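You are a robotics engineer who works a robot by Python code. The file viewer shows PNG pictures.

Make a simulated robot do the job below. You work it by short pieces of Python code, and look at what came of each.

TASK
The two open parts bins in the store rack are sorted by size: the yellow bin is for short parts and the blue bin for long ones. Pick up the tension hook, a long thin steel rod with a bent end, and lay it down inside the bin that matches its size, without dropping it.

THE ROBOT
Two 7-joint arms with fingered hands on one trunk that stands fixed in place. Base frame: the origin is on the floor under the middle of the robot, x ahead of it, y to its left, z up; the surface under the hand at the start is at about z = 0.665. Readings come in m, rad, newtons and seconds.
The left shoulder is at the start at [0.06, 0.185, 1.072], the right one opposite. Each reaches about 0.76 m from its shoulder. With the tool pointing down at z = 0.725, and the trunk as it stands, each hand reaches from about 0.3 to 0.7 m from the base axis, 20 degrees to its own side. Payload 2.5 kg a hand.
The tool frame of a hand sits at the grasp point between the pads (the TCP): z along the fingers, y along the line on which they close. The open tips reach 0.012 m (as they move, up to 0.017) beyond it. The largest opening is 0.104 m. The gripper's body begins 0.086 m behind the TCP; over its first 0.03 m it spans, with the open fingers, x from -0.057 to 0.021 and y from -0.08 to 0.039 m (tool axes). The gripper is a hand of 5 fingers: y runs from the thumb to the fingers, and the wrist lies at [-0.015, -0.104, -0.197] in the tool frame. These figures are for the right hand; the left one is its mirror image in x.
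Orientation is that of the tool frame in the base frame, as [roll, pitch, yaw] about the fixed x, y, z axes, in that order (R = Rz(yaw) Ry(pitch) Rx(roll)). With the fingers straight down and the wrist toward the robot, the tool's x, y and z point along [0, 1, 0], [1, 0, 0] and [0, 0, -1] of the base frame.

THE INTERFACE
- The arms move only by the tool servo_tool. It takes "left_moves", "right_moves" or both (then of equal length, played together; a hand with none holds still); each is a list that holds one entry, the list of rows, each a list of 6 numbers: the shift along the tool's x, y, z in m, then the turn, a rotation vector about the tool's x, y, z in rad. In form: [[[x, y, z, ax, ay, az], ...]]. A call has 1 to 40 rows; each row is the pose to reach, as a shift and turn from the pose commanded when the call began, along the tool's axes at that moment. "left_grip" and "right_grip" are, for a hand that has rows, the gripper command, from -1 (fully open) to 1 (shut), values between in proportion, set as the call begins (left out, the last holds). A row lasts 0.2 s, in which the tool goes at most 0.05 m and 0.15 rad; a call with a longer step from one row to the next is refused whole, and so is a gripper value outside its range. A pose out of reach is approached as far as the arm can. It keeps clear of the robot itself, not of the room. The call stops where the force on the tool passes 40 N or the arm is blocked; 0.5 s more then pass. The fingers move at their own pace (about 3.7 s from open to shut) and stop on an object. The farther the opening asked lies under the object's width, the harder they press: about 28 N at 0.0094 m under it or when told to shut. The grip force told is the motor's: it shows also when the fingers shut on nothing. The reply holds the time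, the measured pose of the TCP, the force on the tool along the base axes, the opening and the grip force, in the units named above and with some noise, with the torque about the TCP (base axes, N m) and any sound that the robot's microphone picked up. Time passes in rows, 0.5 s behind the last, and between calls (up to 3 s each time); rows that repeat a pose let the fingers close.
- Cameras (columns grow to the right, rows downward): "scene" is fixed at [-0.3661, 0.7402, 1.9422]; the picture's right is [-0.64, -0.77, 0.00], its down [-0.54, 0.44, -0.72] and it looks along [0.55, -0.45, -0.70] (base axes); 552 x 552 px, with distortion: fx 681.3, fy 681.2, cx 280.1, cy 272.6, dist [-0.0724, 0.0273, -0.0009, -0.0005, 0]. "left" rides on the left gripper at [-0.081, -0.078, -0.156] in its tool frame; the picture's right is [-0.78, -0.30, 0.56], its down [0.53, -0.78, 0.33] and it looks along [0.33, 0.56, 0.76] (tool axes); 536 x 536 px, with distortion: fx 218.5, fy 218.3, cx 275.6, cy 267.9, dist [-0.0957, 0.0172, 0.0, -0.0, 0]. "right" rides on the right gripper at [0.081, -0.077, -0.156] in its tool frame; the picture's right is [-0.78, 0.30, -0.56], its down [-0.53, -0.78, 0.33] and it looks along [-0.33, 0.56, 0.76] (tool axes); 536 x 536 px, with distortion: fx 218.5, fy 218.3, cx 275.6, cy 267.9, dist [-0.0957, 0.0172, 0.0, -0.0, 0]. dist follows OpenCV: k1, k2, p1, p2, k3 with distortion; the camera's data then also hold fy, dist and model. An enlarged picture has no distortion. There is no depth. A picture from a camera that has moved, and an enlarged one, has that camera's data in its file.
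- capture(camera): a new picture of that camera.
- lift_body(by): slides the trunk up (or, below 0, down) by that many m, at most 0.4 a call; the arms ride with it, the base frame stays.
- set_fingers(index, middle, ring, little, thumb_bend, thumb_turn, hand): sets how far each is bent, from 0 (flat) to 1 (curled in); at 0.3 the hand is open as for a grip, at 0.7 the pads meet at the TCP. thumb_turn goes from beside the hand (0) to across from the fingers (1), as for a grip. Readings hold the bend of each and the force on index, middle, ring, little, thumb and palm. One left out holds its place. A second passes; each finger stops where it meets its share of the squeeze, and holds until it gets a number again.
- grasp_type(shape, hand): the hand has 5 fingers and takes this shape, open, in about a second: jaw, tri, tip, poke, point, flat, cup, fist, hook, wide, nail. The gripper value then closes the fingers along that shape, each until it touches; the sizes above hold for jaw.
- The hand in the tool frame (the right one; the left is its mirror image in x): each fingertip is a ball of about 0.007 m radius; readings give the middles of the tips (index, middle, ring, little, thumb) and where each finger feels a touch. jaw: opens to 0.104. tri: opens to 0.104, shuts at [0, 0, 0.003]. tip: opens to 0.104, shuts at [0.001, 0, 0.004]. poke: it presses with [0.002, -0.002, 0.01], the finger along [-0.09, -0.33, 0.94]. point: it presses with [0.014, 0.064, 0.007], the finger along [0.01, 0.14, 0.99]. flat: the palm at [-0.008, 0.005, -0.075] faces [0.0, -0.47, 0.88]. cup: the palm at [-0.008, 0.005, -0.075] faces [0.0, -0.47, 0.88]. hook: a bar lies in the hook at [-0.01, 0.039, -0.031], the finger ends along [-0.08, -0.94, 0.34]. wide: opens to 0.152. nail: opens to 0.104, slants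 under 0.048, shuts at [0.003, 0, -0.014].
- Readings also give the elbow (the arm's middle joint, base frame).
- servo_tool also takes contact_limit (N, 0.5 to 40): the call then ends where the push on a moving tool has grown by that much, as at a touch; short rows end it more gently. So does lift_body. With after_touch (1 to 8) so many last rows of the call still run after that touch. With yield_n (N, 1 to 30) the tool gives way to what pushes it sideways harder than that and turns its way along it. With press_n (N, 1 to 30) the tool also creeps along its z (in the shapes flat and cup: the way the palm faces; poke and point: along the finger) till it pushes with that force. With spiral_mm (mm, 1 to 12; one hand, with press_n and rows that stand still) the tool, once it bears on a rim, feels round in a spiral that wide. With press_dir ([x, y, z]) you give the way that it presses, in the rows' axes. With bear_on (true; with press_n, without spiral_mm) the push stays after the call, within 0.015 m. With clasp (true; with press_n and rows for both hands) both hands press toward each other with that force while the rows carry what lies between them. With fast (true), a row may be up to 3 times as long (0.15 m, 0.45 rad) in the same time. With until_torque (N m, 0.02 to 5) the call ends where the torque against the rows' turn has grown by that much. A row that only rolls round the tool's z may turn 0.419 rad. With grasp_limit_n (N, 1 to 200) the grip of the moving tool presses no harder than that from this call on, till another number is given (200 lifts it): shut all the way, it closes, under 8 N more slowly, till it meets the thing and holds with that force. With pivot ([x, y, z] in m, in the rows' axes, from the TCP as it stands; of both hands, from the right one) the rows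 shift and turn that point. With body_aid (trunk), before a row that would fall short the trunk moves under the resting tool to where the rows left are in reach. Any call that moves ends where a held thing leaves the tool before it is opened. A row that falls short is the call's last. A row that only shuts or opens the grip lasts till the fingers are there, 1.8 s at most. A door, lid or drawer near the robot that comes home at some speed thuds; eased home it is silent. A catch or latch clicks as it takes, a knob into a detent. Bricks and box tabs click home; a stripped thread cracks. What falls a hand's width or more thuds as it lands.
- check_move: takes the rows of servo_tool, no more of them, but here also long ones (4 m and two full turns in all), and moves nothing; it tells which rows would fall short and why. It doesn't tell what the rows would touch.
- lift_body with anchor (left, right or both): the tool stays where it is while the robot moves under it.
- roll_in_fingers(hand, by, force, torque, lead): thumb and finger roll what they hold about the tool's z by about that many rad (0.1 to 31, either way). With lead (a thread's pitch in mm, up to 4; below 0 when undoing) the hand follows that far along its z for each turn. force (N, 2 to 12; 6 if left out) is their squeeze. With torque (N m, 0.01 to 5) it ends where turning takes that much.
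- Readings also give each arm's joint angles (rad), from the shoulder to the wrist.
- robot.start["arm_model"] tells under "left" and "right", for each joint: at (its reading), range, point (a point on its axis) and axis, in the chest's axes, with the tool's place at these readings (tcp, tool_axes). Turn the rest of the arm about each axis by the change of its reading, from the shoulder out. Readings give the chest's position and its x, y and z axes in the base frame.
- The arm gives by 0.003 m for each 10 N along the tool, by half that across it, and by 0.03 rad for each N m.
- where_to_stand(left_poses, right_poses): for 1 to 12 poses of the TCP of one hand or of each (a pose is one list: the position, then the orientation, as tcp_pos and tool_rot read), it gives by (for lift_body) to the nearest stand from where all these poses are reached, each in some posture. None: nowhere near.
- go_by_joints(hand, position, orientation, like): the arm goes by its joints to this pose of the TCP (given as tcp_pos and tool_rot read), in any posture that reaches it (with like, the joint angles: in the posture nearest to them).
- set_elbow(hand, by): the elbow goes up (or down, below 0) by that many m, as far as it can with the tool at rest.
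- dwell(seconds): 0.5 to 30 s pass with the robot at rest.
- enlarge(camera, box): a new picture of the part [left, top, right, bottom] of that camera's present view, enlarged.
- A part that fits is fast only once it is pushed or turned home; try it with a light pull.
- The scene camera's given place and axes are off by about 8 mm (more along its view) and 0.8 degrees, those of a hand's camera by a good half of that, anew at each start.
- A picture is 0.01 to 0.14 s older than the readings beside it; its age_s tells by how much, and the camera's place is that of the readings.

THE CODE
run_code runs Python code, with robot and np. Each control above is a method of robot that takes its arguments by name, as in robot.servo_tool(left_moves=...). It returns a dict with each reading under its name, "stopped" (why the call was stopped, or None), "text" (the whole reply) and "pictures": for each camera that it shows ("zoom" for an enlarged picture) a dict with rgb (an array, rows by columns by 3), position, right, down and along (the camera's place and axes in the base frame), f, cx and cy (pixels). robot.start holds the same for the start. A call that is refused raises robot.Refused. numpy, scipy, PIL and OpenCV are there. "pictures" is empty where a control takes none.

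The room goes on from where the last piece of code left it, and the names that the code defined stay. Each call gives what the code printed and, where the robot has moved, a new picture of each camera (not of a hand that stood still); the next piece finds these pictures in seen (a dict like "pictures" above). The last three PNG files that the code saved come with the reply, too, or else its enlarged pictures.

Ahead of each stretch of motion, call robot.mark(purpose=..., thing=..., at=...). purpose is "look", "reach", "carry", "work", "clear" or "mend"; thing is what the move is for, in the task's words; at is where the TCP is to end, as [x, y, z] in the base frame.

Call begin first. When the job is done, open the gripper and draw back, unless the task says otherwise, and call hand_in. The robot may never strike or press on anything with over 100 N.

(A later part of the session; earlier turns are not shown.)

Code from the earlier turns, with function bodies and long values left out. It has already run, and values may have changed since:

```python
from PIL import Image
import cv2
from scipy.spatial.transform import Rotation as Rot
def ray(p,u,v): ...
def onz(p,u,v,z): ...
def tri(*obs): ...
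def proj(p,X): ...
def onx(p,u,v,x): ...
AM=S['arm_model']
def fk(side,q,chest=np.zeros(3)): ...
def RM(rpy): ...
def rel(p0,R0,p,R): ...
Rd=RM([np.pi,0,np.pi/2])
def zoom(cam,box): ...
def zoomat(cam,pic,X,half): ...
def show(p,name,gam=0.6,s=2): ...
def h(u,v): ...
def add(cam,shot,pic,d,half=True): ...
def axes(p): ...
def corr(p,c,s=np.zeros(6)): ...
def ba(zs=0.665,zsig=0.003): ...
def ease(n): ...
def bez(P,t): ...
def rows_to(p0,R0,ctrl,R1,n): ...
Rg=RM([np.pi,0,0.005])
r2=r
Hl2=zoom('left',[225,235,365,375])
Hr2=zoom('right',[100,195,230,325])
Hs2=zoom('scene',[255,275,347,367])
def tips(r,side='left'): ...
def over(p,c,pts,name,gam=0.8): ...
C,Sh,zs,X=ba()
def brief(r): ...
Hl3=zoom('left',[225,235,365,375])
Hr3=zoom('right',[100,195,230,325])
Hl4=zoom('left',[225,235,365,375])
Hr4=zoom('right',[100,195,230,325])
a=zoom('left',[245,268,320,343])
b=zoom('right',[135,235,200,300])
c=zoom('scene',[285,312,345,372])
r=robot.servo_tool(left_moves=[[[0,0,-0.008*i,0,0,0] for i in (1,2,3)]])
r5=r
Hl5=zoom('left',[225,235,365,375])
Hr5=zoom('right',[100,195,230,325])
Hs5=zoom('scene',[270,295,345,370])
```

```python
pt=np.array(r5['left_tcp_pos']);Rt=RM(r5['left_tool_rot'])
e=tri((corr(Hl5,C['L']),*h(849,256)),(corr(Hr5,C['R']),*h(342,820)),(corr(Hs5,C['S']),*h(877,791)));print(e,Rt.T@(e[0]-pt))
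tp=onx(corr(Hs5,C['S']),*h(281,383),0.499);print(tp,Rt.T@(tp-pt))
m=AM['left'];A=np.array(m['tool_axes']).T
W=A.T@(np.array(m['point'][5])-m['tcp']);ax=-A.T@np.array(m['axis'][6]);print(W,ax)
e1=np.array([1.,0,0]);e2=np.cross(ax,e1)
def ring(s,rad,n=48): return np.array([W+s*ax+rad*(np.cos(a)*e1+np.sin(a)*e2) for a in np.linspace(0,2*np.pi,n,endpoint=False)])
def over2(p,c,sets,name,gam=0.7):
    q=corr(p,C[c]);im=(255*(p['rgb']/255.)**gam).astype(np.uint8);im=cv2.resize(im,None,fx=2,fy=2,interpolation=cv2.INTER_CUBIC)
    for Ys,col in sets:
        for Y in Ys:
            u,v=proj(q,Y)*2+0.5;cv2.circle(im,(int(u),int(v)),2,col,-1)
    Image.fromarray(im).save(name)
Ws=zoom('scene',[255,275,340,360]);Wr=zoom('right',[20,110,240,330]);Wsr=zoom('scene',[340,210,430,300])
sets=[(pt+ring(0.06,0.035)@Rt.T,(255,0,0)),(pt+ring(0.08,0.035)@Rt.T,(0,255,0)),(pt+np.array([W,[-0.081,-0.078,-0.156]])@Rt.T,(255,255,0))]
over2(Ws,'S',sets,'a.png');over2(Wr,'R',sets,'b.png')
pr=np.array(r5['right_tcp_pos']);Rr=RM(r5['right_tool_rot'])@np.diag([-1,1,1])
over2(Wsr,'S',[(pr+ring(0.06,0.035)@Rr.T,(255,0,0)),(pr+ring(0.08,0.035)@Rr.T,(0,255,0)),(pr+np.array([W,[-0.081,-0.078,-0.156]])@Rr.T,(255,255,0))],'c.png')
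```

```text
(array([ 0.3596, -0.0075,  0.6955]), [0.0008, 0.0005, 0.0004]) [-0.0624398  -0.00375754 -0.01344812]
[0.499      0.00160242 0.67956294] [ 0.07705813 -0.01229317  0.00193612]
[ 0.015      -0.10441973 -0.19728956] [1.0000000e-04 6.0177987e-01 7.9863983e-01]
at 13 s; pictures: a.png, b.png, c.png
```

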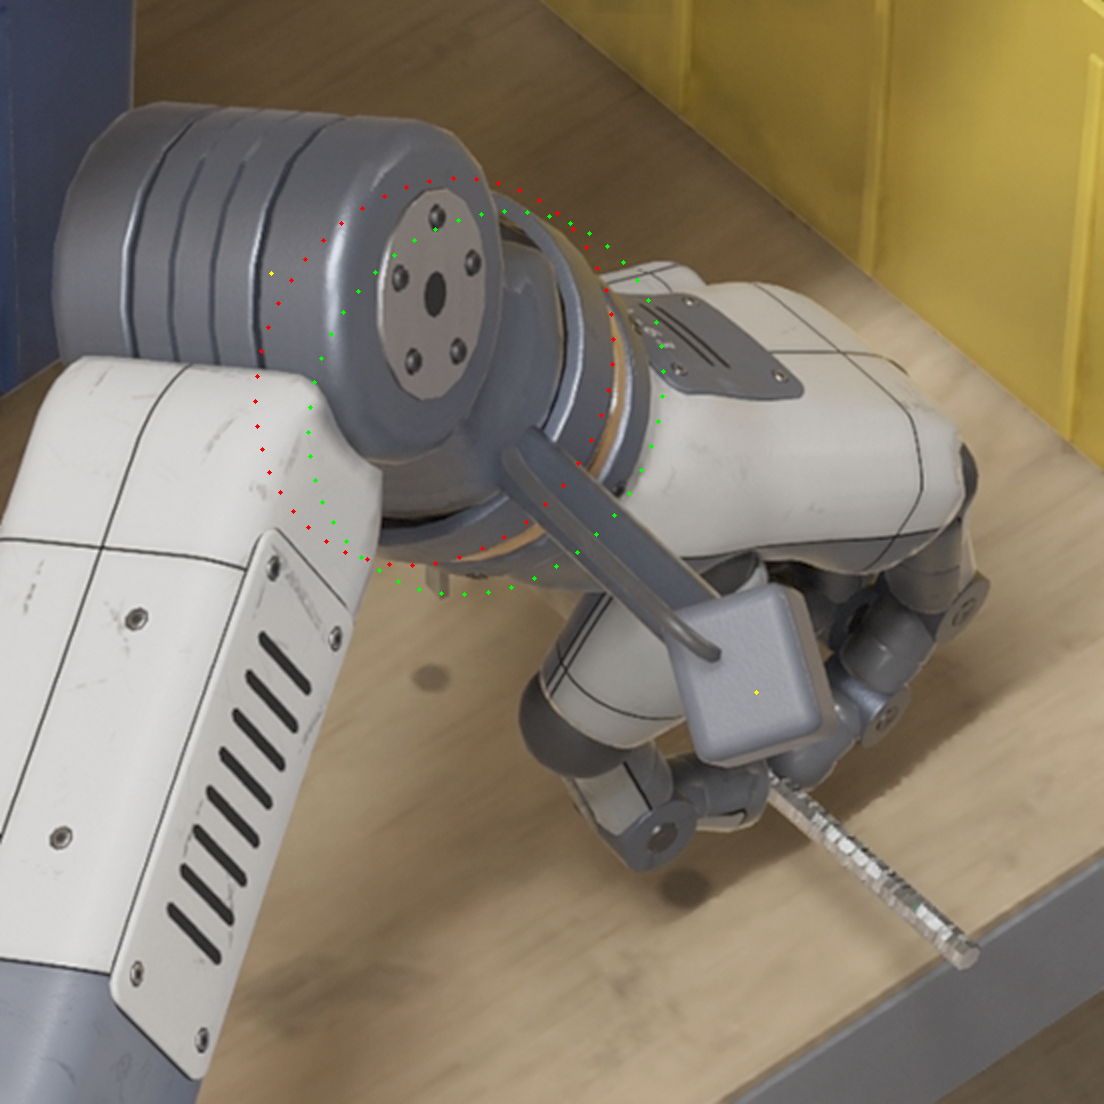

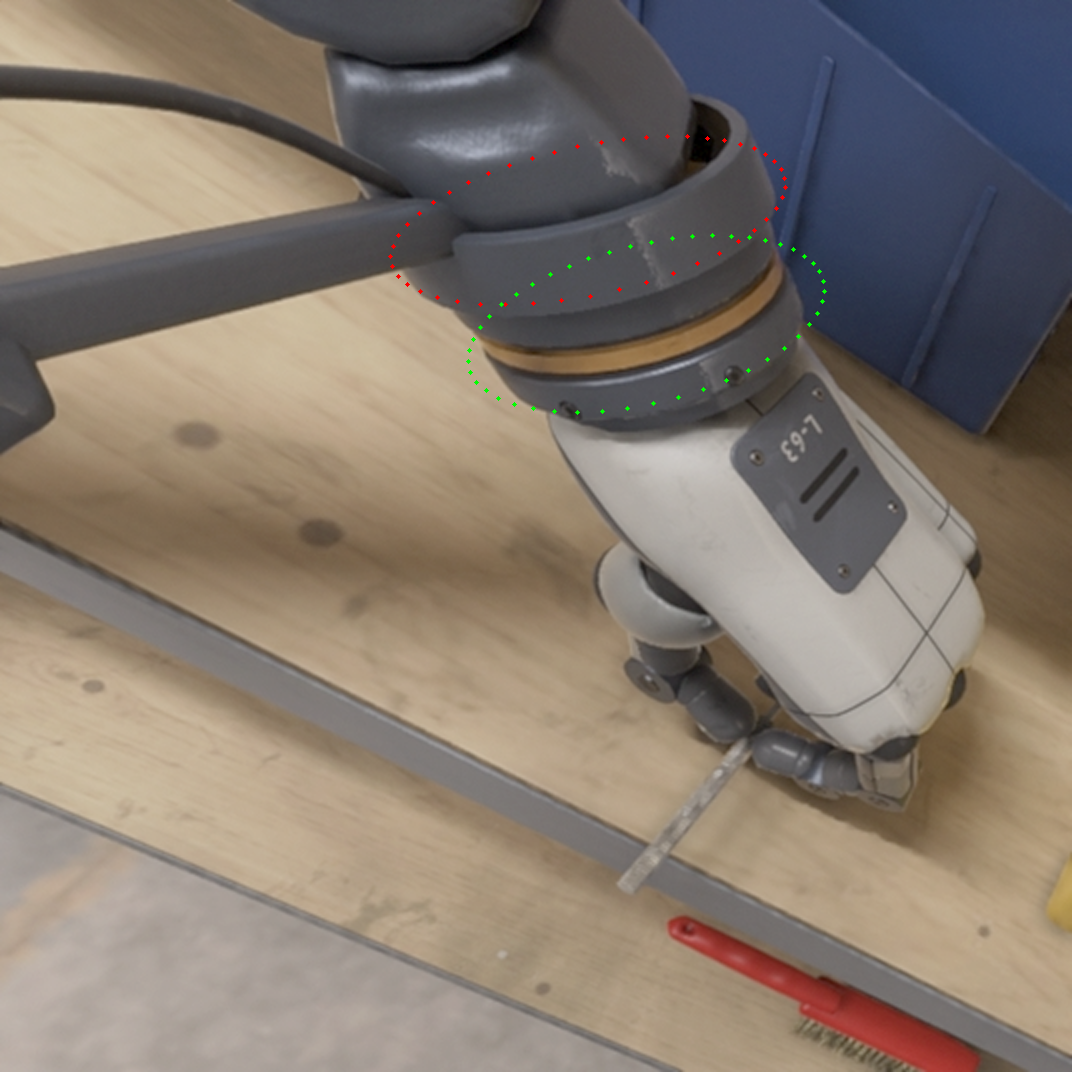

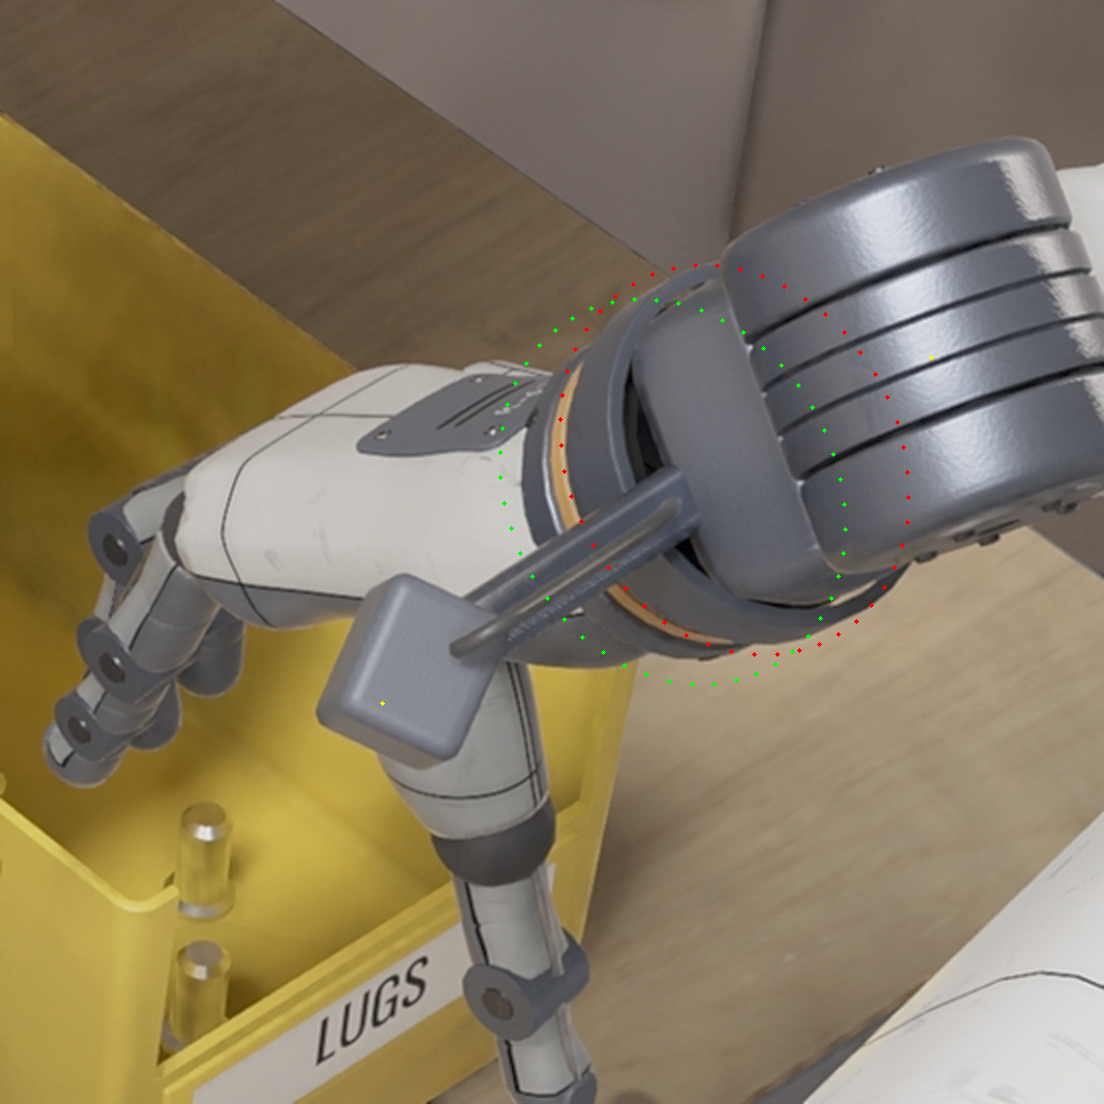

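```python
from scipy.optimize import minimize
bc=np.mean([X[k] for k in('NL','FL','FR','NR')],0);ul=(X['NL']+X['FL']-X['NR']-X['FR']);ul[2]=0;ul/=np.linalg.norm(ul);uw=np.array([ul[1],-ul[0],0])
print(bc,ul,uw,[(k,round((X[k]-bc)@uw,4),round((X[k]-bc)@ul,4)) for k in('NL','FL','FR','NR','r1','r4')])
# index PIP / thumb IP position in tool
for nm,o in {'pip':[(Hr5,'R',796,660),(Hs5,'S',872,398),(Hl5,'L',222,140)],'tip_ip':[(Hr5,'R',380,450),(Hs5,'S',527,655),(Hl5,'L',472,772)]}.items():
    e=tri(*[(corr(p,C[c]),*h(u,v)) for p,c,u,v in o]);print(nm,Rt.T@(e[0]-pt),e[1])
e=tri(*[(corr(p,C[c]),*h(u,v)) for p,c,u,v in [(Hr2,'R',856,688),(Hs2,'S',940,516),(Hl2,'L',183,78)]]);print('pip open',RM(r2['left_tool_rot']).T@(e[0]-r2['left_tcp_pos']))
HW,HL,ZT=0.0735,0.117,0.791
boxes={'near':([-HW,-HL,0.66],[-HW+0.003,HL,ZT]),'far':([HW-0.003,-HL,0.66],[HW+0.05,HL,ZT]),'back':([-HW,HL-0.003,0.66],[HW,HL+0.003,ZT]),'ledge':([-HW,HL-0.012,0.762],[HW,HL,0.78]),'lip':([-HW,-HL-0.02,0.66],[HW,-HL+0.005,0.735])}
parts={'ring':np.vstack([ring(s,0.0335,72) for s in np.arange(0.025,0.0635,0.002)]),'fl':np.vstack([ring(s,0.0305,72) for s in np.arange(0.064,0.0865,0.002)]),
 'palm':np.vstack([ring(s,0.027) for s in np.arange(0.088,0.125,0.003)]),
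 'kn':np.array([[x,0.041,z] for x in np.linspace(-0.02,0.052,8) for z in np.linspace(-0.086,-0.02,23)]),
 'ix':np.array([[x,0.052,z] for x in (-0.022,0) for z in np.linspace(-0.045,-0.022,9)]),
 'side':np.array([[0.058,y,z] for y in(-0.01,0.01,0.03) for z in np.linspace(-0.1,-0.03,20)]),
 'th':np.array([[x,-0.055,z] for x in (-0.012,0.018) for z in np.linspace(-0.095,-0.012,28)]),
 'cam':np.array([-0.083,-0.081,-0.160])+0.019*Rot.random(200,random_state=0).apply([0,0,1]),
 'rod':np.array([[x,-0.002,-0.0125+0.003+0.04*x] for x in np.linspace(-0.063,0.087,12)]+[[0.085,-0.018,-0.002]])}
def clear(p,R):
    out={}
    for k,Q in parts.items():
        Y=p+Q@R.T;L=np.c_[(Y-bc)@uw,(Y-bc)@ul,Y[:,2]]
        for b,(lo,hi) in boxes.items():
            d=np.maximum(np.array(lo)-L,L-np.array(hi));out[k,b]=float((np.linalg.norm(np.maximum(d,0),axis=1)+np.minimum(d.max(1),0)).min())
    return out
SHO=np.array([0.06,0.1852,0.9025])
def Rof(yaw,tilt,roll): return Rot.from_euler('z',yaw,degrees=True).as_matrix()@Rot.from_euler('x',-roll,degrees=True).as_matrix()@Rot.from_euler('y',tilt,degrees=True).as_matrix()@Rd
def reach(p,R): return np.linalg.norm(p+R@W-SHO)
def worst(p,R,n=4): return [(k,round(v,4)) for k,v in sorted(clear(p,R).items(),key=lambda a:a[1])[:n]]
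for z in (0.665,0.670,0.675):
  res=[]
  for yaw in (5,-5,-15,-25,-35):
    best=None
    for tilt in (0,4,8,12,16):
      for y in (0.11,0.12,0.13,0.14):
        R=Rof(yaw,tilt,0);w=R@W
        xm=SHO[0]+np.sqrt(0.529**2-(y+w[1]-SHO[1])**2-(z+w[2]-SHO[2])**2)-w[0]
        p=np.array([xm,y,z]);c=min(clear(p,R).values())
        if best is None or c>best[0]: best=(c,yaw,tilt,p.round(4),worst(p,R))
    print(z,best[1:])
```

```text
[0.66825626 0.11203067 0.79020454] [-0.07999881  0.99679496  0.        ] [0.99679496 0.07999881 0.        ] [('NL', np.float64(-0.0718), np.float64(0.1151)), ('FL', np.float64(0.0718), np.float64(0.1154)), ('FR', np.float64(0.0716), np.float64(-0.1154)), ('NR', np.float64(-0.0716), np.float64(-0.1151)), ('r1', np.float64(-0.0743), np.float64(0.0979)), ('r4', np.float64(-0.0749), np.float64(-0.0771))]
pip [-0.01149462  0.03983487 -0.03377791] [0.0002, 0.0006, 0.0005]
tip_ip [-0.00955305 -0.03275056 -0.02094255] [0.0005, 0.0002, 0.0007]
pip open [-0.00949772  0.04856858 -0.0372911 ]
0.665 (5, 4, array([0.6771, 0.13  , 0.665 ]), [(('fl', 'near'), 0.0039), (('ix', 'far'), 0.0051), (('ring', 'near'), 0.007), (('rod', 'back'), 0.0098)])
0.665 (-5, 4, array([0.6757, 0.13  , 0.665 ]), [(('fl', 'near'), 0.0055), (('kn', 'far'), 0.0067), (('ring', 'near'), 0.007), (('ix', 'far'), 0.0074)])
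0.665 (-15, 4, array([0.6707, 0.12  , 0.665 ]), [(('fl', 'near'), 0.0047), (('kn', 'far'), 0.0058), (('ring', 'near'), 0.007), (('side', 'far'), 0.0132)])
0.665 (-25, 4, array([0.6635, 0.13  , 0.665 ]), [(('fl', 'near'), 0.0045), (('ring', 'near'), 0.0071), (('kn', 'far'), 0.0073), (('rod', 'back'), 0.013)])
0.665 (-35, 4, array([0.6531, 0.14  , 0.665 ]), [(('fl', 'near'), 0.0022), (('ring', 'near'), 0.0071), (('rod', 'back'), 0.008), (('th', 'near'), 0.0083)])
0.67 (5, 4, array([0.6764, 0.12  , 0.67  ]), [(('fl', 'near'), 0.0053), (('ix', 'far'), 0.0066), (('ring', 'near'), 0.0122), (('palm', 'near'), 0.014)])
0.67 (-5, 4, array([0.6753, 0.12  , 0.67  ]), [(('fl', 'near'), 0.0072), (('kn', 'far'), 0.0079), (('ix', 'far'), 0.0086), (('ring', 'near'), 0.012)])
0.67 (-15, 4, array([0.6704, 0.11  , 0.67  ]), [(('fl', 'near'), 0.0063), (('kn', 'far'), 0.0069), (('ring', 'near'), 0.012), (('palm', 'near'), 0.0143)])
0.67 (-25, 4, array([0.6638, 0.13  , 0.67  ]), [(('kn', 'far'), 0.007), (('fl', 'near'), 0.0072), (('ring', 'near'), 0.0121), (('side', 'far'), 0.0128)])
0.67 (-35, 0, array([0.6641, 0.14  , 0.67  ]), [(('fl', 'near'), 0.0058), (('fl', 'ledge'), 0.0065), (('ring', 'near'), 0.0067), (('kn', 'far'), 0.0077)])
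0.675 (5, 8, array([0.6636, 0.13  , 0.675 ]), [(('fl', 'near'), 0.0074), (('rod', 'back'), 0.0087), (('palm', 'near'), 0.011), (('th', 'near'), 0.0144)])
0.675 (-5, 8, array([0.662, 0.13 , 0.675]), [(('fl', 'near'), 0.0087), (('rod', 'back'), 0.0089), (('th', 'near'), 0.0116), (('palm', 'near'), 0.0123)])
0.675 (-15, 8, array([0.6578, 0.13  , 0.675 ]), [(('th', 'near'), 0.0077), (('fl', 'near'), 0.0085), (('rod', 'back'), 0.0093), (('palm', 'near'), 0.0121)])
0.675 (-25, 4, array([0.6636, 0.11  , 0.675 ]), [(('fl', 'near'), 0.008), (('kn', 'far'), 0.0089), (('palm', 'near'), 0.0125), (('th', 'near'), 0.0127)])
0.675 (-35, 0, array([0.6648, 0.13  , 0.675 ]), [(('kn', 'far'), 0.0078), (('fl', 'near'), 0.0082), (('ring', 'near'), 0.0115), (('side', 'far'), 0.0124)])
at 13 s; pictures: none, as the robot has not moved
```

```python
pc=np.array([0.422,-0.0113,0.6822]);Rc=Rg.copy()
top=np.array([0.664,0.122,0.80]);Rtop=Rof(-7,1,0)
bot=np.array([0.675,0.128,0.666]);Rbot=Rof(-7,4,0)
rows=rows_to(pc,Rc,[[0.422,0.0,0.80],[0.46,0.10,0.86],[0.66,0.122,0.86],top],Rtop,22)
def absr(p0,R0,row): return p0+R0@np.array(row[:3]),R0@Rot.from_rotvec(row[3:]).as_matrix()
for w in rows:
    p,R=absr(pc,Rc,w);print(p.round(3),round(reach(p,R),4),worst(p,R,2))
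dn=rows_to(top,Rtop,[bot],Rbot,10)
rows2=[]
for w in dn:
    p,R=absr(top,Rtop,w);rows2.append(rel(pc,Rc,p,R));print(p.round(3),round(reach(p,R),4),worst(p,R,3))
print(robot.check_move(left_moves=[rows+rows2])['text'])
```

```text
max step 0.026 0.087
[ 0.422 -0.01   0.691] 0.3847 [(('rod', 'near'), 0.0947), (('rod', 'lip'), 0.095)]
[ 0.423 -0.008  0.704] 0.3804 [(('rod', 'near'), 0.094), (('rod', 'lip'), 0.0949)]
[ 0.424 -0.005  0.718] 0.376 [(('rod', 'near'), 0.0927), (('rod', 'lip'), 0.0951)]
[0.426 0.001 0.734] 0.3723 [(('rod', 'near'), 0.0904), (('rod', 'lip'), 0.0957)]
[0.43  0.008 0.75 ] 0.3701 [(('rod', 'near'), 0.0867), (('rod', 'lip'), 0.0992)]
[0.436 0.017 0.767] 0.3701 [(('rod', 'near'), 0.0811), (('side', 'near'), 0.102)]
[0.445 0.027 0.783] 0.3729 [(('rod', 'near'), 0.0733), (('side', 'near'), 0.0937)]
[0.457 0.039 0.798] 0.3789 [(('rod', 'near'), 0.0643), (('kn', 'near'), 0.0833)]
[0.472 0.051 0.811] 0.388 [(('rod', 'near'), 0.0564), (('kn', 'near'), 0.0732)]
[0.49  0.063 0.822] 0.4001 [(('rod', 'near'), 0.0506), (('kn', 'near'), 0.0654)]
[0.511 0.075 0.83 ] 0.4146 [(('rod', 'near'), 0.0484), (('kn', 'near'), 0.0619)]
[0.533 0.086 0.836] 0.4306 [(('rod', 'near'), 0.0484), (('kn', 'near'), 0.0644)]
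[0.556 0.095 0.839] 0.4472 [(('rod', 'near'), 0.0502), (('kn', 'near'), 0.0678)]
[0.579 0.103 0.84 ] 0.4636 [(('rod', 'near'), 0.0546), (('rod', 'back'), 0.0635)]
[0.601 0.109 0.838] 0.4787 [(('rod', 'near'), 0.0569), (('rod', 'back'), 0.0581)]
[0.62  0.114 0.835] 0.4918 [(('rod', 'back'), 0.0523), (('rod', 'near'), 0.055)]
[0.635 0.118 0.83 ] 0.5023 [(('rod', 'back'), 0.0461), (('th', 'near'), 0.0516)]
[0.647 0.12  0.824] 0.5098 [(('rod', 'back'), 0.0397), (('th', 'near'), 0.0456)]
[0.656 0.121 0.817] 0.5144 [(('rod', 'back'), 0.0333), (('th', 'near'), 0.039)]
[0.661 0.122 0.81 ] 0.5164 [(('rod', 'back'), 0.0276), (('th', 'near'), 0.0333)]
[0.663 0.122 0.805] 0.5167 [(('rod', 'back'), 0.0232), (('rod', 'ledge'), 0.028)]
[0.664 0.122 0.8  ] 0.516 [(('rod', 'back'), 0.0203), (('rod', 'ledge'), 0.0237)]
max step 0.018 0.007
[0.665 0.122 0.793] 0.5159 [(('rod', 'ledge'), 0.017), (('rod', 'back'), 0.0171), (('th', 'near'), 0.019)]
[0.666 0.123 0.782] 0.5159 [(('rod', 'ledge'), 0.0082), (('th', 'near'), 0.0132), (('rod', 'back'), 0.0161)]
[0.667 0.123 0.767] 0.5162 [(('rod', 'ledge'), 0.0066), (('th', 'near'), 0.014), (('rod', 'back'), 0.0156)]
[0.668 0.124 0.751] 0.517 [(('rod', 'ledge'), 0.009), (('rod', 'back'), 0.015), (('th', 'near'), 0.0155)]
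[0.67  0.125 0.733] 0.5184 [(('rod', 'back'), 0.0143), (('kn', 'far'), 0.0151), (('ix', 'far'), 0.0154)]
[0.671 0.126 0.715] 0.5204 [(('kn', 'far'), 0.0124), (('ix', 'far'), 0.0136), (('rod', 'back'), 0.0136)]
[0.672 0.127 0.699] 0.5228 [(('kn', 'far'), 0.01), (('ix', 'far'), 0.0119), (('rod', 'back'), 0.013)]
[0.673 0.127 0.684] 0.5253 [(('kn', 'far'), 0.0083), (('ix', 'far'), 0.0105), (('rod', 'back'), 0.0125)]
[0.674 0.128 0.673] 0.5275 [(('kn', 'far'), 0.0069), (('fl', 'near'), 0.009), (('ix', 'far'), 0.0093)]
[0.675 0.128 0.666] 0.529 [(('fl', 'near'), 0.0061), (('kn', 'far'), 0.0061), (('ring', 'near'), 0.008)]
every row is in reach
left fingertips at the last pose, as now bent (base frame): [[0.681, 0.123, 0.678], [0.676, 0.136, 0.722], [0.676, 0.153, 0.73], [0.678, 0.163, 0.735], [0.664, 0.126, 0.681]]
at 13 s; pictures: scene
```

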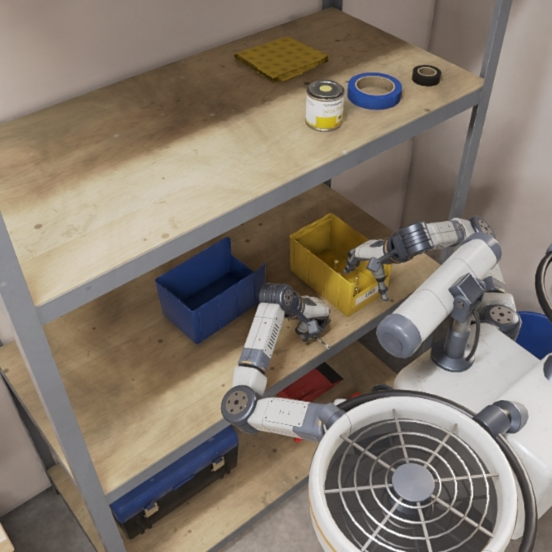

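```python
top=np.array([0.664,0.108,0.81])
rows=rows_to(pc,Rc,[[0.422,0.0,0.80],[0.46,0.09,0.86],[0.66,0.108,0.86],top],Rtop,22)
robot.mark(purpose='carry',thing='tension hook',at=list(map(float,top)))
r=robot.servo_tool(left_moves=[rows]);print(r['text']);r6=r
if not r['stopped']: pc,Rc=top.copy(),Rtop.copy()
Hl6=zoom('left',[130,90,450,410]);Hr6=zoom('right',[85,0,280,195]);Hs6=zoom('scene',[145,205,280,340])
show(Hl6,'a.png',0.6);show(Hr6,'b.png',0.6);show(Hs6,'c.png',0.6)
```

```text
max step 0.025 0.087
time_s: 18.0
left_tcp_pos: [0.6625, 0.1067, 0.8094]
left_tool_rot: [-3.129, 0.002, 1.445]
left_ft_force: [1.0, 0.3, -0.7]
left_wrist_torque: [0.01, 0.0, 0.02]
left_width: 0.0003
left_grasp_force: 5.2
left_shape: nail
left_bend: [0.76, 1.0, 1.0, 1.0, 0.5, 1.0]
left_finger forces: [4.9, 0.1, 0.1, 0.1, 4.2, 0.0]
left_fingertips: [[-0.004, 0.0062, -0.0127], [0.0095, -0.0031, -0.0566], [0.0256, -0.0055, -0.0638], [0.0362, -0.0062, -0.0699], [-0.0029, -0.0112, -0.0148]]
left_touch: [[-0.003, 0.001, -0.0121], -, -, -, [-0.0034, -0.0046, -0.0136]]
left_joint angles: [1.628, 0.166, -1.051, 0.616, 0.993, -1.304, 0.26]
left_elbow: [0.3232, 0.2145, 0.927]
right_tcp_pos: [0.366, -0.1156, 0.8441]
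right_tool_rot: [3.14, 0.0, 1.573]
right_ft_force: [-0.4, -0.1, -0.9]
right_wrist_torque: [-0.02, 0.04, 0.04]
right_width: 0.1036
right_grasp_force: 0.1
right_shape: jaw
right_bend: [0.3, 0.3, 0.3, 0.3, 0.3, 0.97]
right_finger forces: [0.0, 0.0, 0.0, 0.0, 0.0, 0.0]
right_fingertips: [[0.006, 0.0584, 0.0021], [-0.011, 0.0586, 0.0035], [-0.0275, 0.059, -0.0004], [-0.0426, 0.0561, -0.0194], [0.0003, -0.0592, 0.0027]]
right_joint angles: [1.569, 0.756, -0.902, 2.313, 1.337, -2.005, 1.347]
right_elbow: [0.2687, -0.3575, 0.9163]
left joints allow a turn about the tool's z of: [0.349, -0.524]
trunk travel left (down, up): [-0.297, 0.643]
chest position: [0.0001, 0.0002, 0.9025]
chest axes: [[1.0, 0.0, 0.0], [0.0, 1.0, 0.0], [0.0, 0.0, 1.0]]
at 18 s; pictures: scene, left, a.png, b.png, c.png
```

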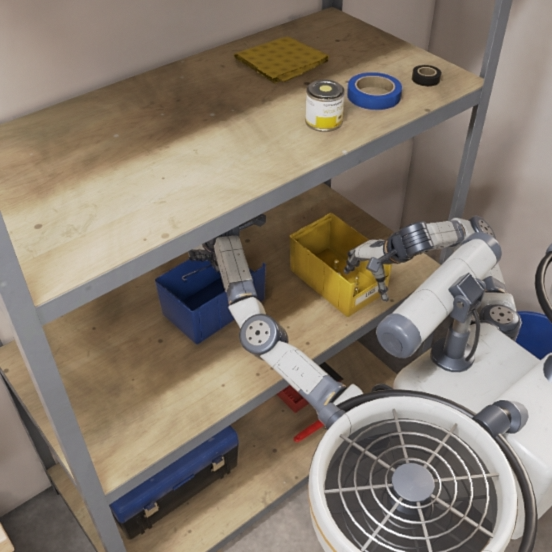

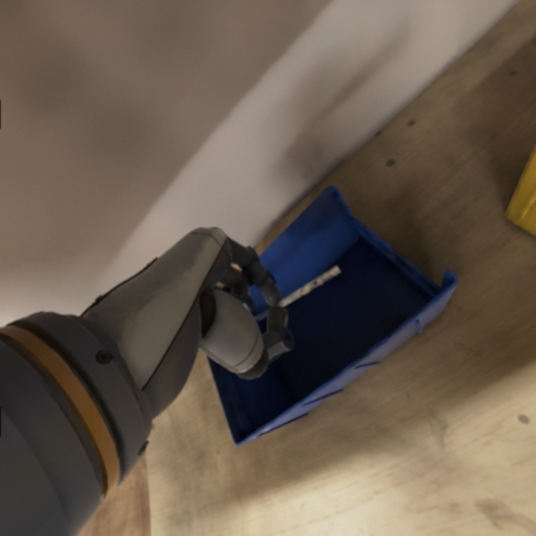

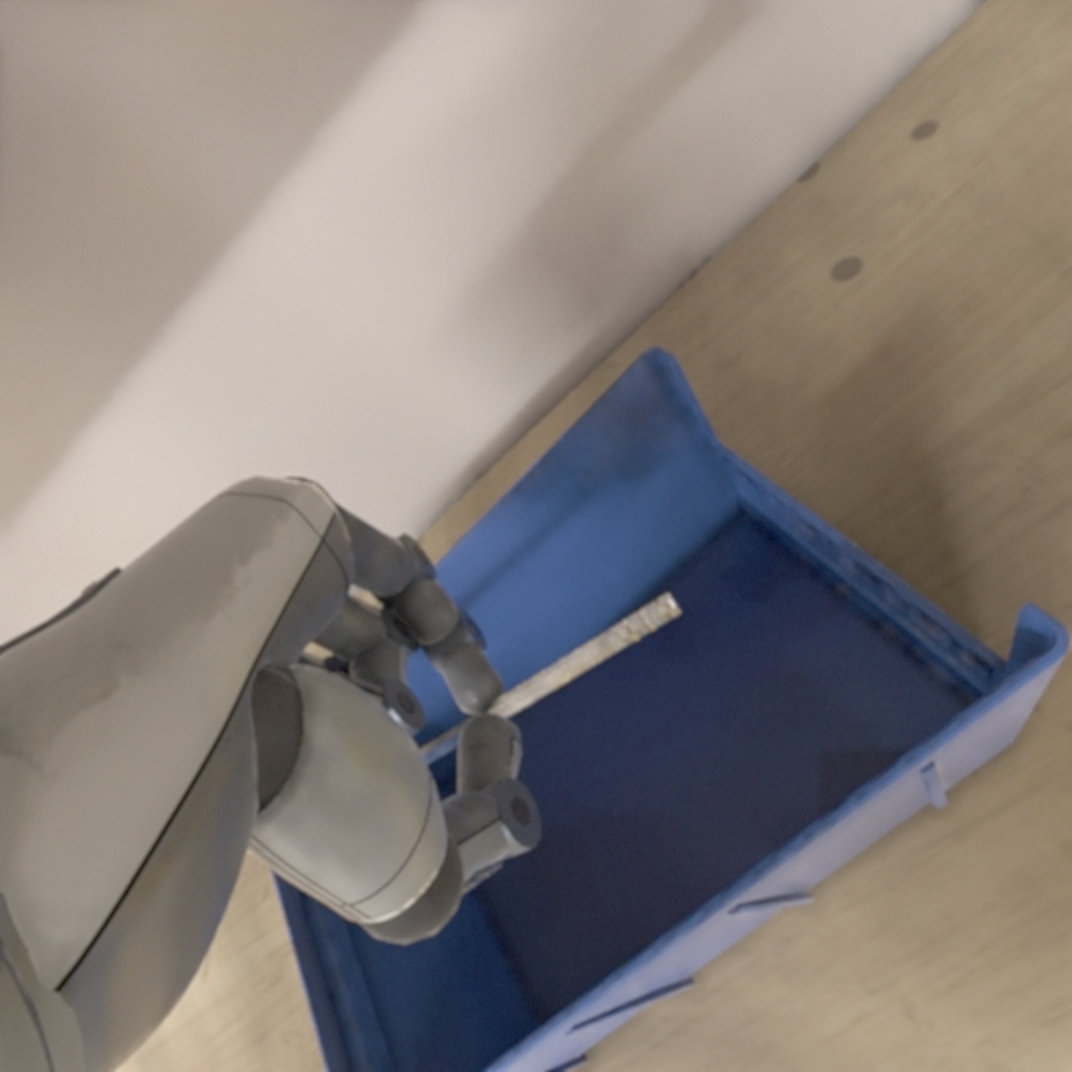

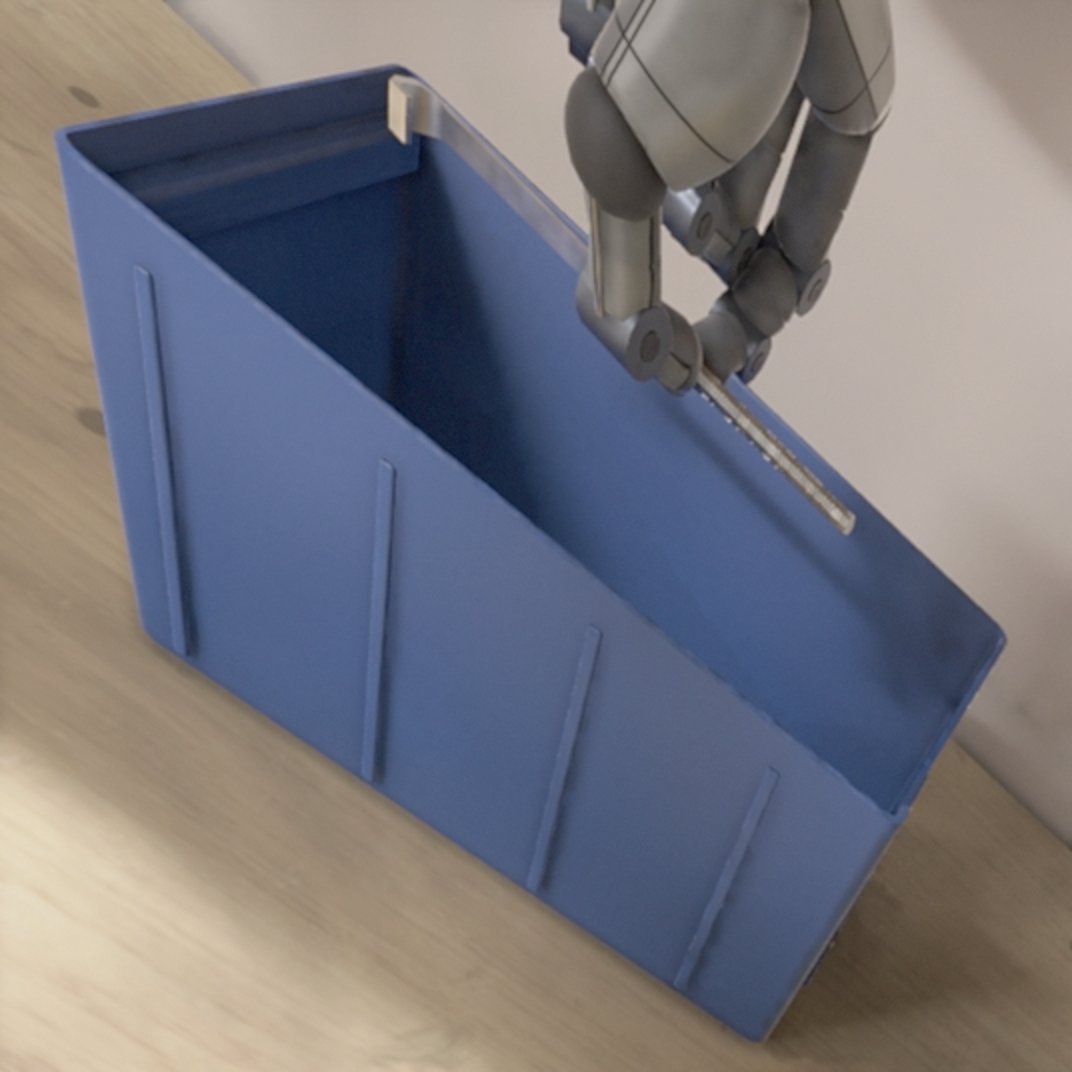

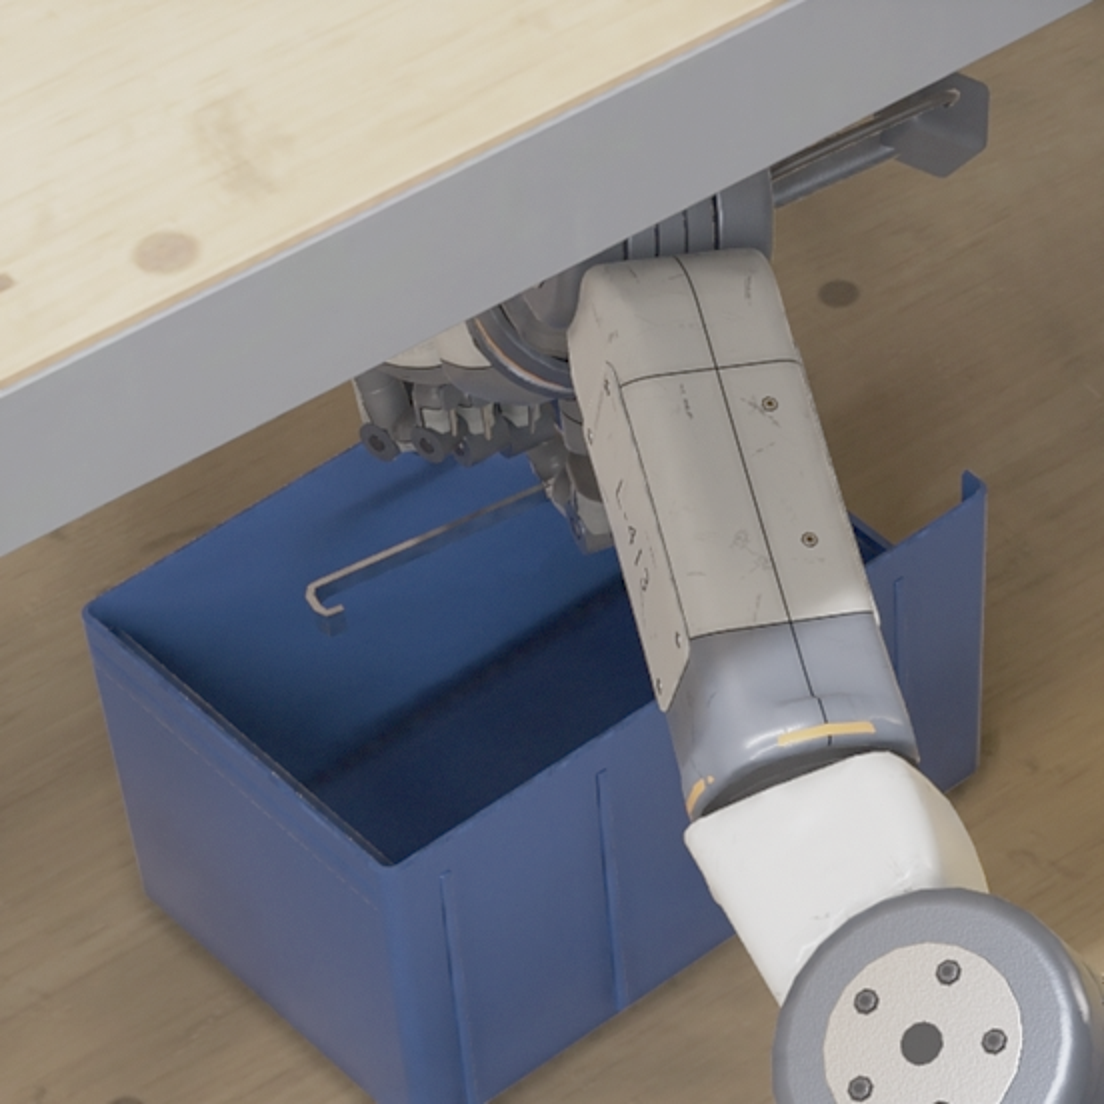

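```python
add('L','L6',Hl6,{'kA':(846,268),'FR':(655,349),'NR':(1066,638),'r4':(928,766)})
C,Sh,zs,X=ba(0.666,0.001)
bc=np.mean([X[k] for k in('NL','FL','FR','NR')],0);ul=(X['NL']+X['FL']-X['NR']-X['FR']);ul[2]=0;ul/=np.linalg.norm(ul);uw=np.array([ul[1],-ul[0],0])
print(zs,bc,ul,Sh['L6'].round(4))
pt=np.array(r6['left_tcp_pos']);Rt=RM(r6['left_tool_rot'])
for o in ([(Hr6,'R',410,93),(Hs6,'S',338,611)],[(Hr6,'R',851,526),(Hl6,'L',676,603)]):
    e=tri(*[(corr(p,C[c]),*h(u,v)) for p,c,u,v in o]);print(e,(Rt.T@(e[0]-pt)).round(4))
bot=np.array([0.675,0.126,0.666]);Rbot=Rof(-7,4,0)
midp=np.array([0.6735,0.125,0.69]);Rmid=Rof(-7,3.7,0)
dn=rows_to(pc,Rc,[[0.669,0.108,0.745],midp],Rmid,9)
for w in dn:
    p,R=absr(pc,Rc,w);print(p.round(3),round(reach(p,R),4),worst(p,R,3))
print(reach(bot,Rbot),worst(bot,Rbot,6))
```

```text
cost 27.5083088209162 291
0.6656486751392601 [0.66821668 0.11047296 0.79101356] [-0.0752256   0.99716654  0.        ] [ 0.0001  0.0009 -0.0004  0.0009  0.0002  0.0007]
(array([0.6596, 0.186 , 0.8193]), [0.001, 0.001]) [ 0.0783 -0.013  -0.0099]
(array([0.6502, 0.0459, 0.825 ]), [0.0, 0.0]) [-0.0619 -0.0048 -0.0154]
max step 0.018 0.007
[0.665 0.108 0.802] 0.5188 [(('th', 'near'), 0.0265), (('rod', 'ledge'), 0.0318), (('rod', 'back'), 0.0322)]
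[0.666 0.108 0.789] 0.5184 [(('th', 'near'), 0.0167), (('rod', 'ledge'), 0.0233), (('kn', 'far'), 0.0284)]
[0.667 0.109 0.774] 0.5184 [(('th', 'near'), 0.0131), (('rod', 'ledge'), 0.0191), (('ix', 'far'), 0.0206)]
[0.668 0.111 0.756] 0.5189 [(('th', 'near'), 0.0147), (('rod', 'ledge'), 0.0178), (('ix', 'far'), 0.0182)]
[0.67  0.114 0.739] 0.5199 [(('ix', 'far'), 0.016), (('kn', 'far'), 0.0162), (('th', 'near'), 0.0164)]
[0.671 0.117 0.722] 0.5214 [(('kn', 'far'), 0.0135), (('ix', 'far'), 0.0142), (('th', 'near'), 0.018)]
[0.672 0.12  0.708] 0.5231 [(('kn', 'far'), 0.0108), (('ix', 'far'), 0.0125), (('rod', 'back'), 0.0179)]
[0.673 0.123 0.697] 0.5247 [(('kn', 'far'), 0.0093), (('ix', 'far'), 0.0112), (('rod', 'back'), 0.015)]
[0.674 0.125 0.69 ] 0.5257 [(('kn', 'far'), 0.0084), (('ix', 'far'), 0.0104), (('rod', 'back'), 0.0131)]
0.529142539179687 [(('fl', 'near'), 0.0059), (('kn', 'far'), 0.0064), (('ring', 'near'), 0.008), (('ix', 'far'), 0.0086), (('rod', 'back'), 0.0122), (('side', 'far'), 0.015)]
at 18 s; pictures: none, as the robot has not moved
```

```python
bot=np.array([0.675,0.126,0.664])
robot.mark(purpose='carry',thing='tension hook',at=list(map(float,bot)))
r=robot.servo_tool(left_moves=[dn]);brief(r)
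pm=np.array(r['left_tcp_pos'])
if not r['stopped'] and np.linalg.norm(pm-midp)<0.005 and np.linalg.norm(r['left_ft_force'])<2.5:
    pc,Rc=(midp+pm)/2,Rmid.copy()
    r=robot.servo_tool(left_moves=[rows_to(pc,Rc,[bot],Rbot,8)],contact_limit=2)
print(r['text']);r7=r
print(worst(np.array(r['left_tcp_pos']),RM(r['left_tool_rot']),6))
Hl7=zoom('left',[170,170,400,400]);Hr7=zoom('right',[85,0,280,195]);Hs7=zoom('scene',[145,205,280,340])
show(Hl7,'a.png',0.6);show(Hr7,'b.png',0.6);show(Hs7,'c.png',0.6)
```

```text
{'stopped': None, 'time_s': 20.1, 'left_tcp_pos': [0.6726, 0.1249, 0.6886], 'left_tool_rot': [-3.075, 0.002, 1.446], 'left_ft_force': [0.2, 0.7, -0.3], 'left_wrist_torque': [-0.01, 0.0, -0.03], 'left_width': 0.0003, 'left_grasp_force': 4.7, 'left_finger forces': [4.8, 0.0, 0.0, 0.0, 4.1, 0.1]}
max step 0.004 0.001
time_s: 22.2
left_tcp_pos: [0.6753, 0.1259, 0.6636]
left_tool_rot: [-3.077, 0.001, 1.445]
left_ft_force: [-0.1, 0.0, -0.3]
left_wrist_torque: [-0.01, -0.01, -0.01]
left_width: 0.0003
left_grasp_force: 5.2
left_shape: nail
left_bend: [0.76, 1.0, 1.0, 1.0, 0.5, 1.0]
left_finger forces: [5.6, 0.0, 0.0, 0.1, 4.7, 0.0]
left_fingertips: [[-0.0038, 0.0045, -0.0137], [0.0095, -0.0031, -0.0566], [0.0256, -0.0055, -0.0638], [0.0362, -0.0062, -0.0699], [-0.0029, -0.0112, -0.0148]]
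left_touch: [[-0.0028, 0.0003, -0.0132], -, -, -, [-0.003, -0.0042, -0.0141]]
left_joint angles: [1.414, 0.086, -1.026, 0.354, 0.962, -1.021, 0.106]
left_elbow: [0.3278, 0.1906, 0.872]
right_tcp_pos: [0.3661, -0.1156, 0.8441]
right_tool_rot: [3.14, 0.0, 1.573]
right_ft_force: [-0.6, -0.4, -0.7]
right_wrist_torque: [0.0, 0.0, 0.01]
right_width: 0.1036
right_grasp_force: 0.2
right_shape: jaw
right_bend: [0.3, 0.3, 0.3, 0.3, 0.3, 0.97]
right_finger forces: [0.1, 0.0, 0.0, 0.1, 0.1, 0.0]
right_fingertips: [[0.006, 0.0584, 0.0021], [-0.011, 0.0586, 0.0035], [-0.0275, 0.059, -0.0004], [-0.0426, 0.0561, -0.0194], [0.0003, -0.0592, 0.0027]]
right_joint angles: [1.569, 0.756, -0.902, 2.313, 1.337, -2.005, 1.347]
right_elbow: [0.2687, -0.3575, 0.9163]
left joints allow a turn about the tool's z of: [0.0, -0.349]
trunk travel left (down, up): [-0.297, 0.643]
chest position: [0.0001, 0.0002, 0.9025]
chest axes: [[1.0, 0.0, 0.0], [0.0, 1.0, 0.0], [0.0, 0.0, 1.0]]
[(('fl', 'near'), 0.0042), (('ring', 'near'), 0.0052), (('kn', 'far'), 0.0063), (('ix', 'far'), 0.0086), (('rod', 'back'), 0.0123), (('side', 'far'), 0.015)]
at 22 s; pictures: scene, left, a.png, b.png, c.png
```

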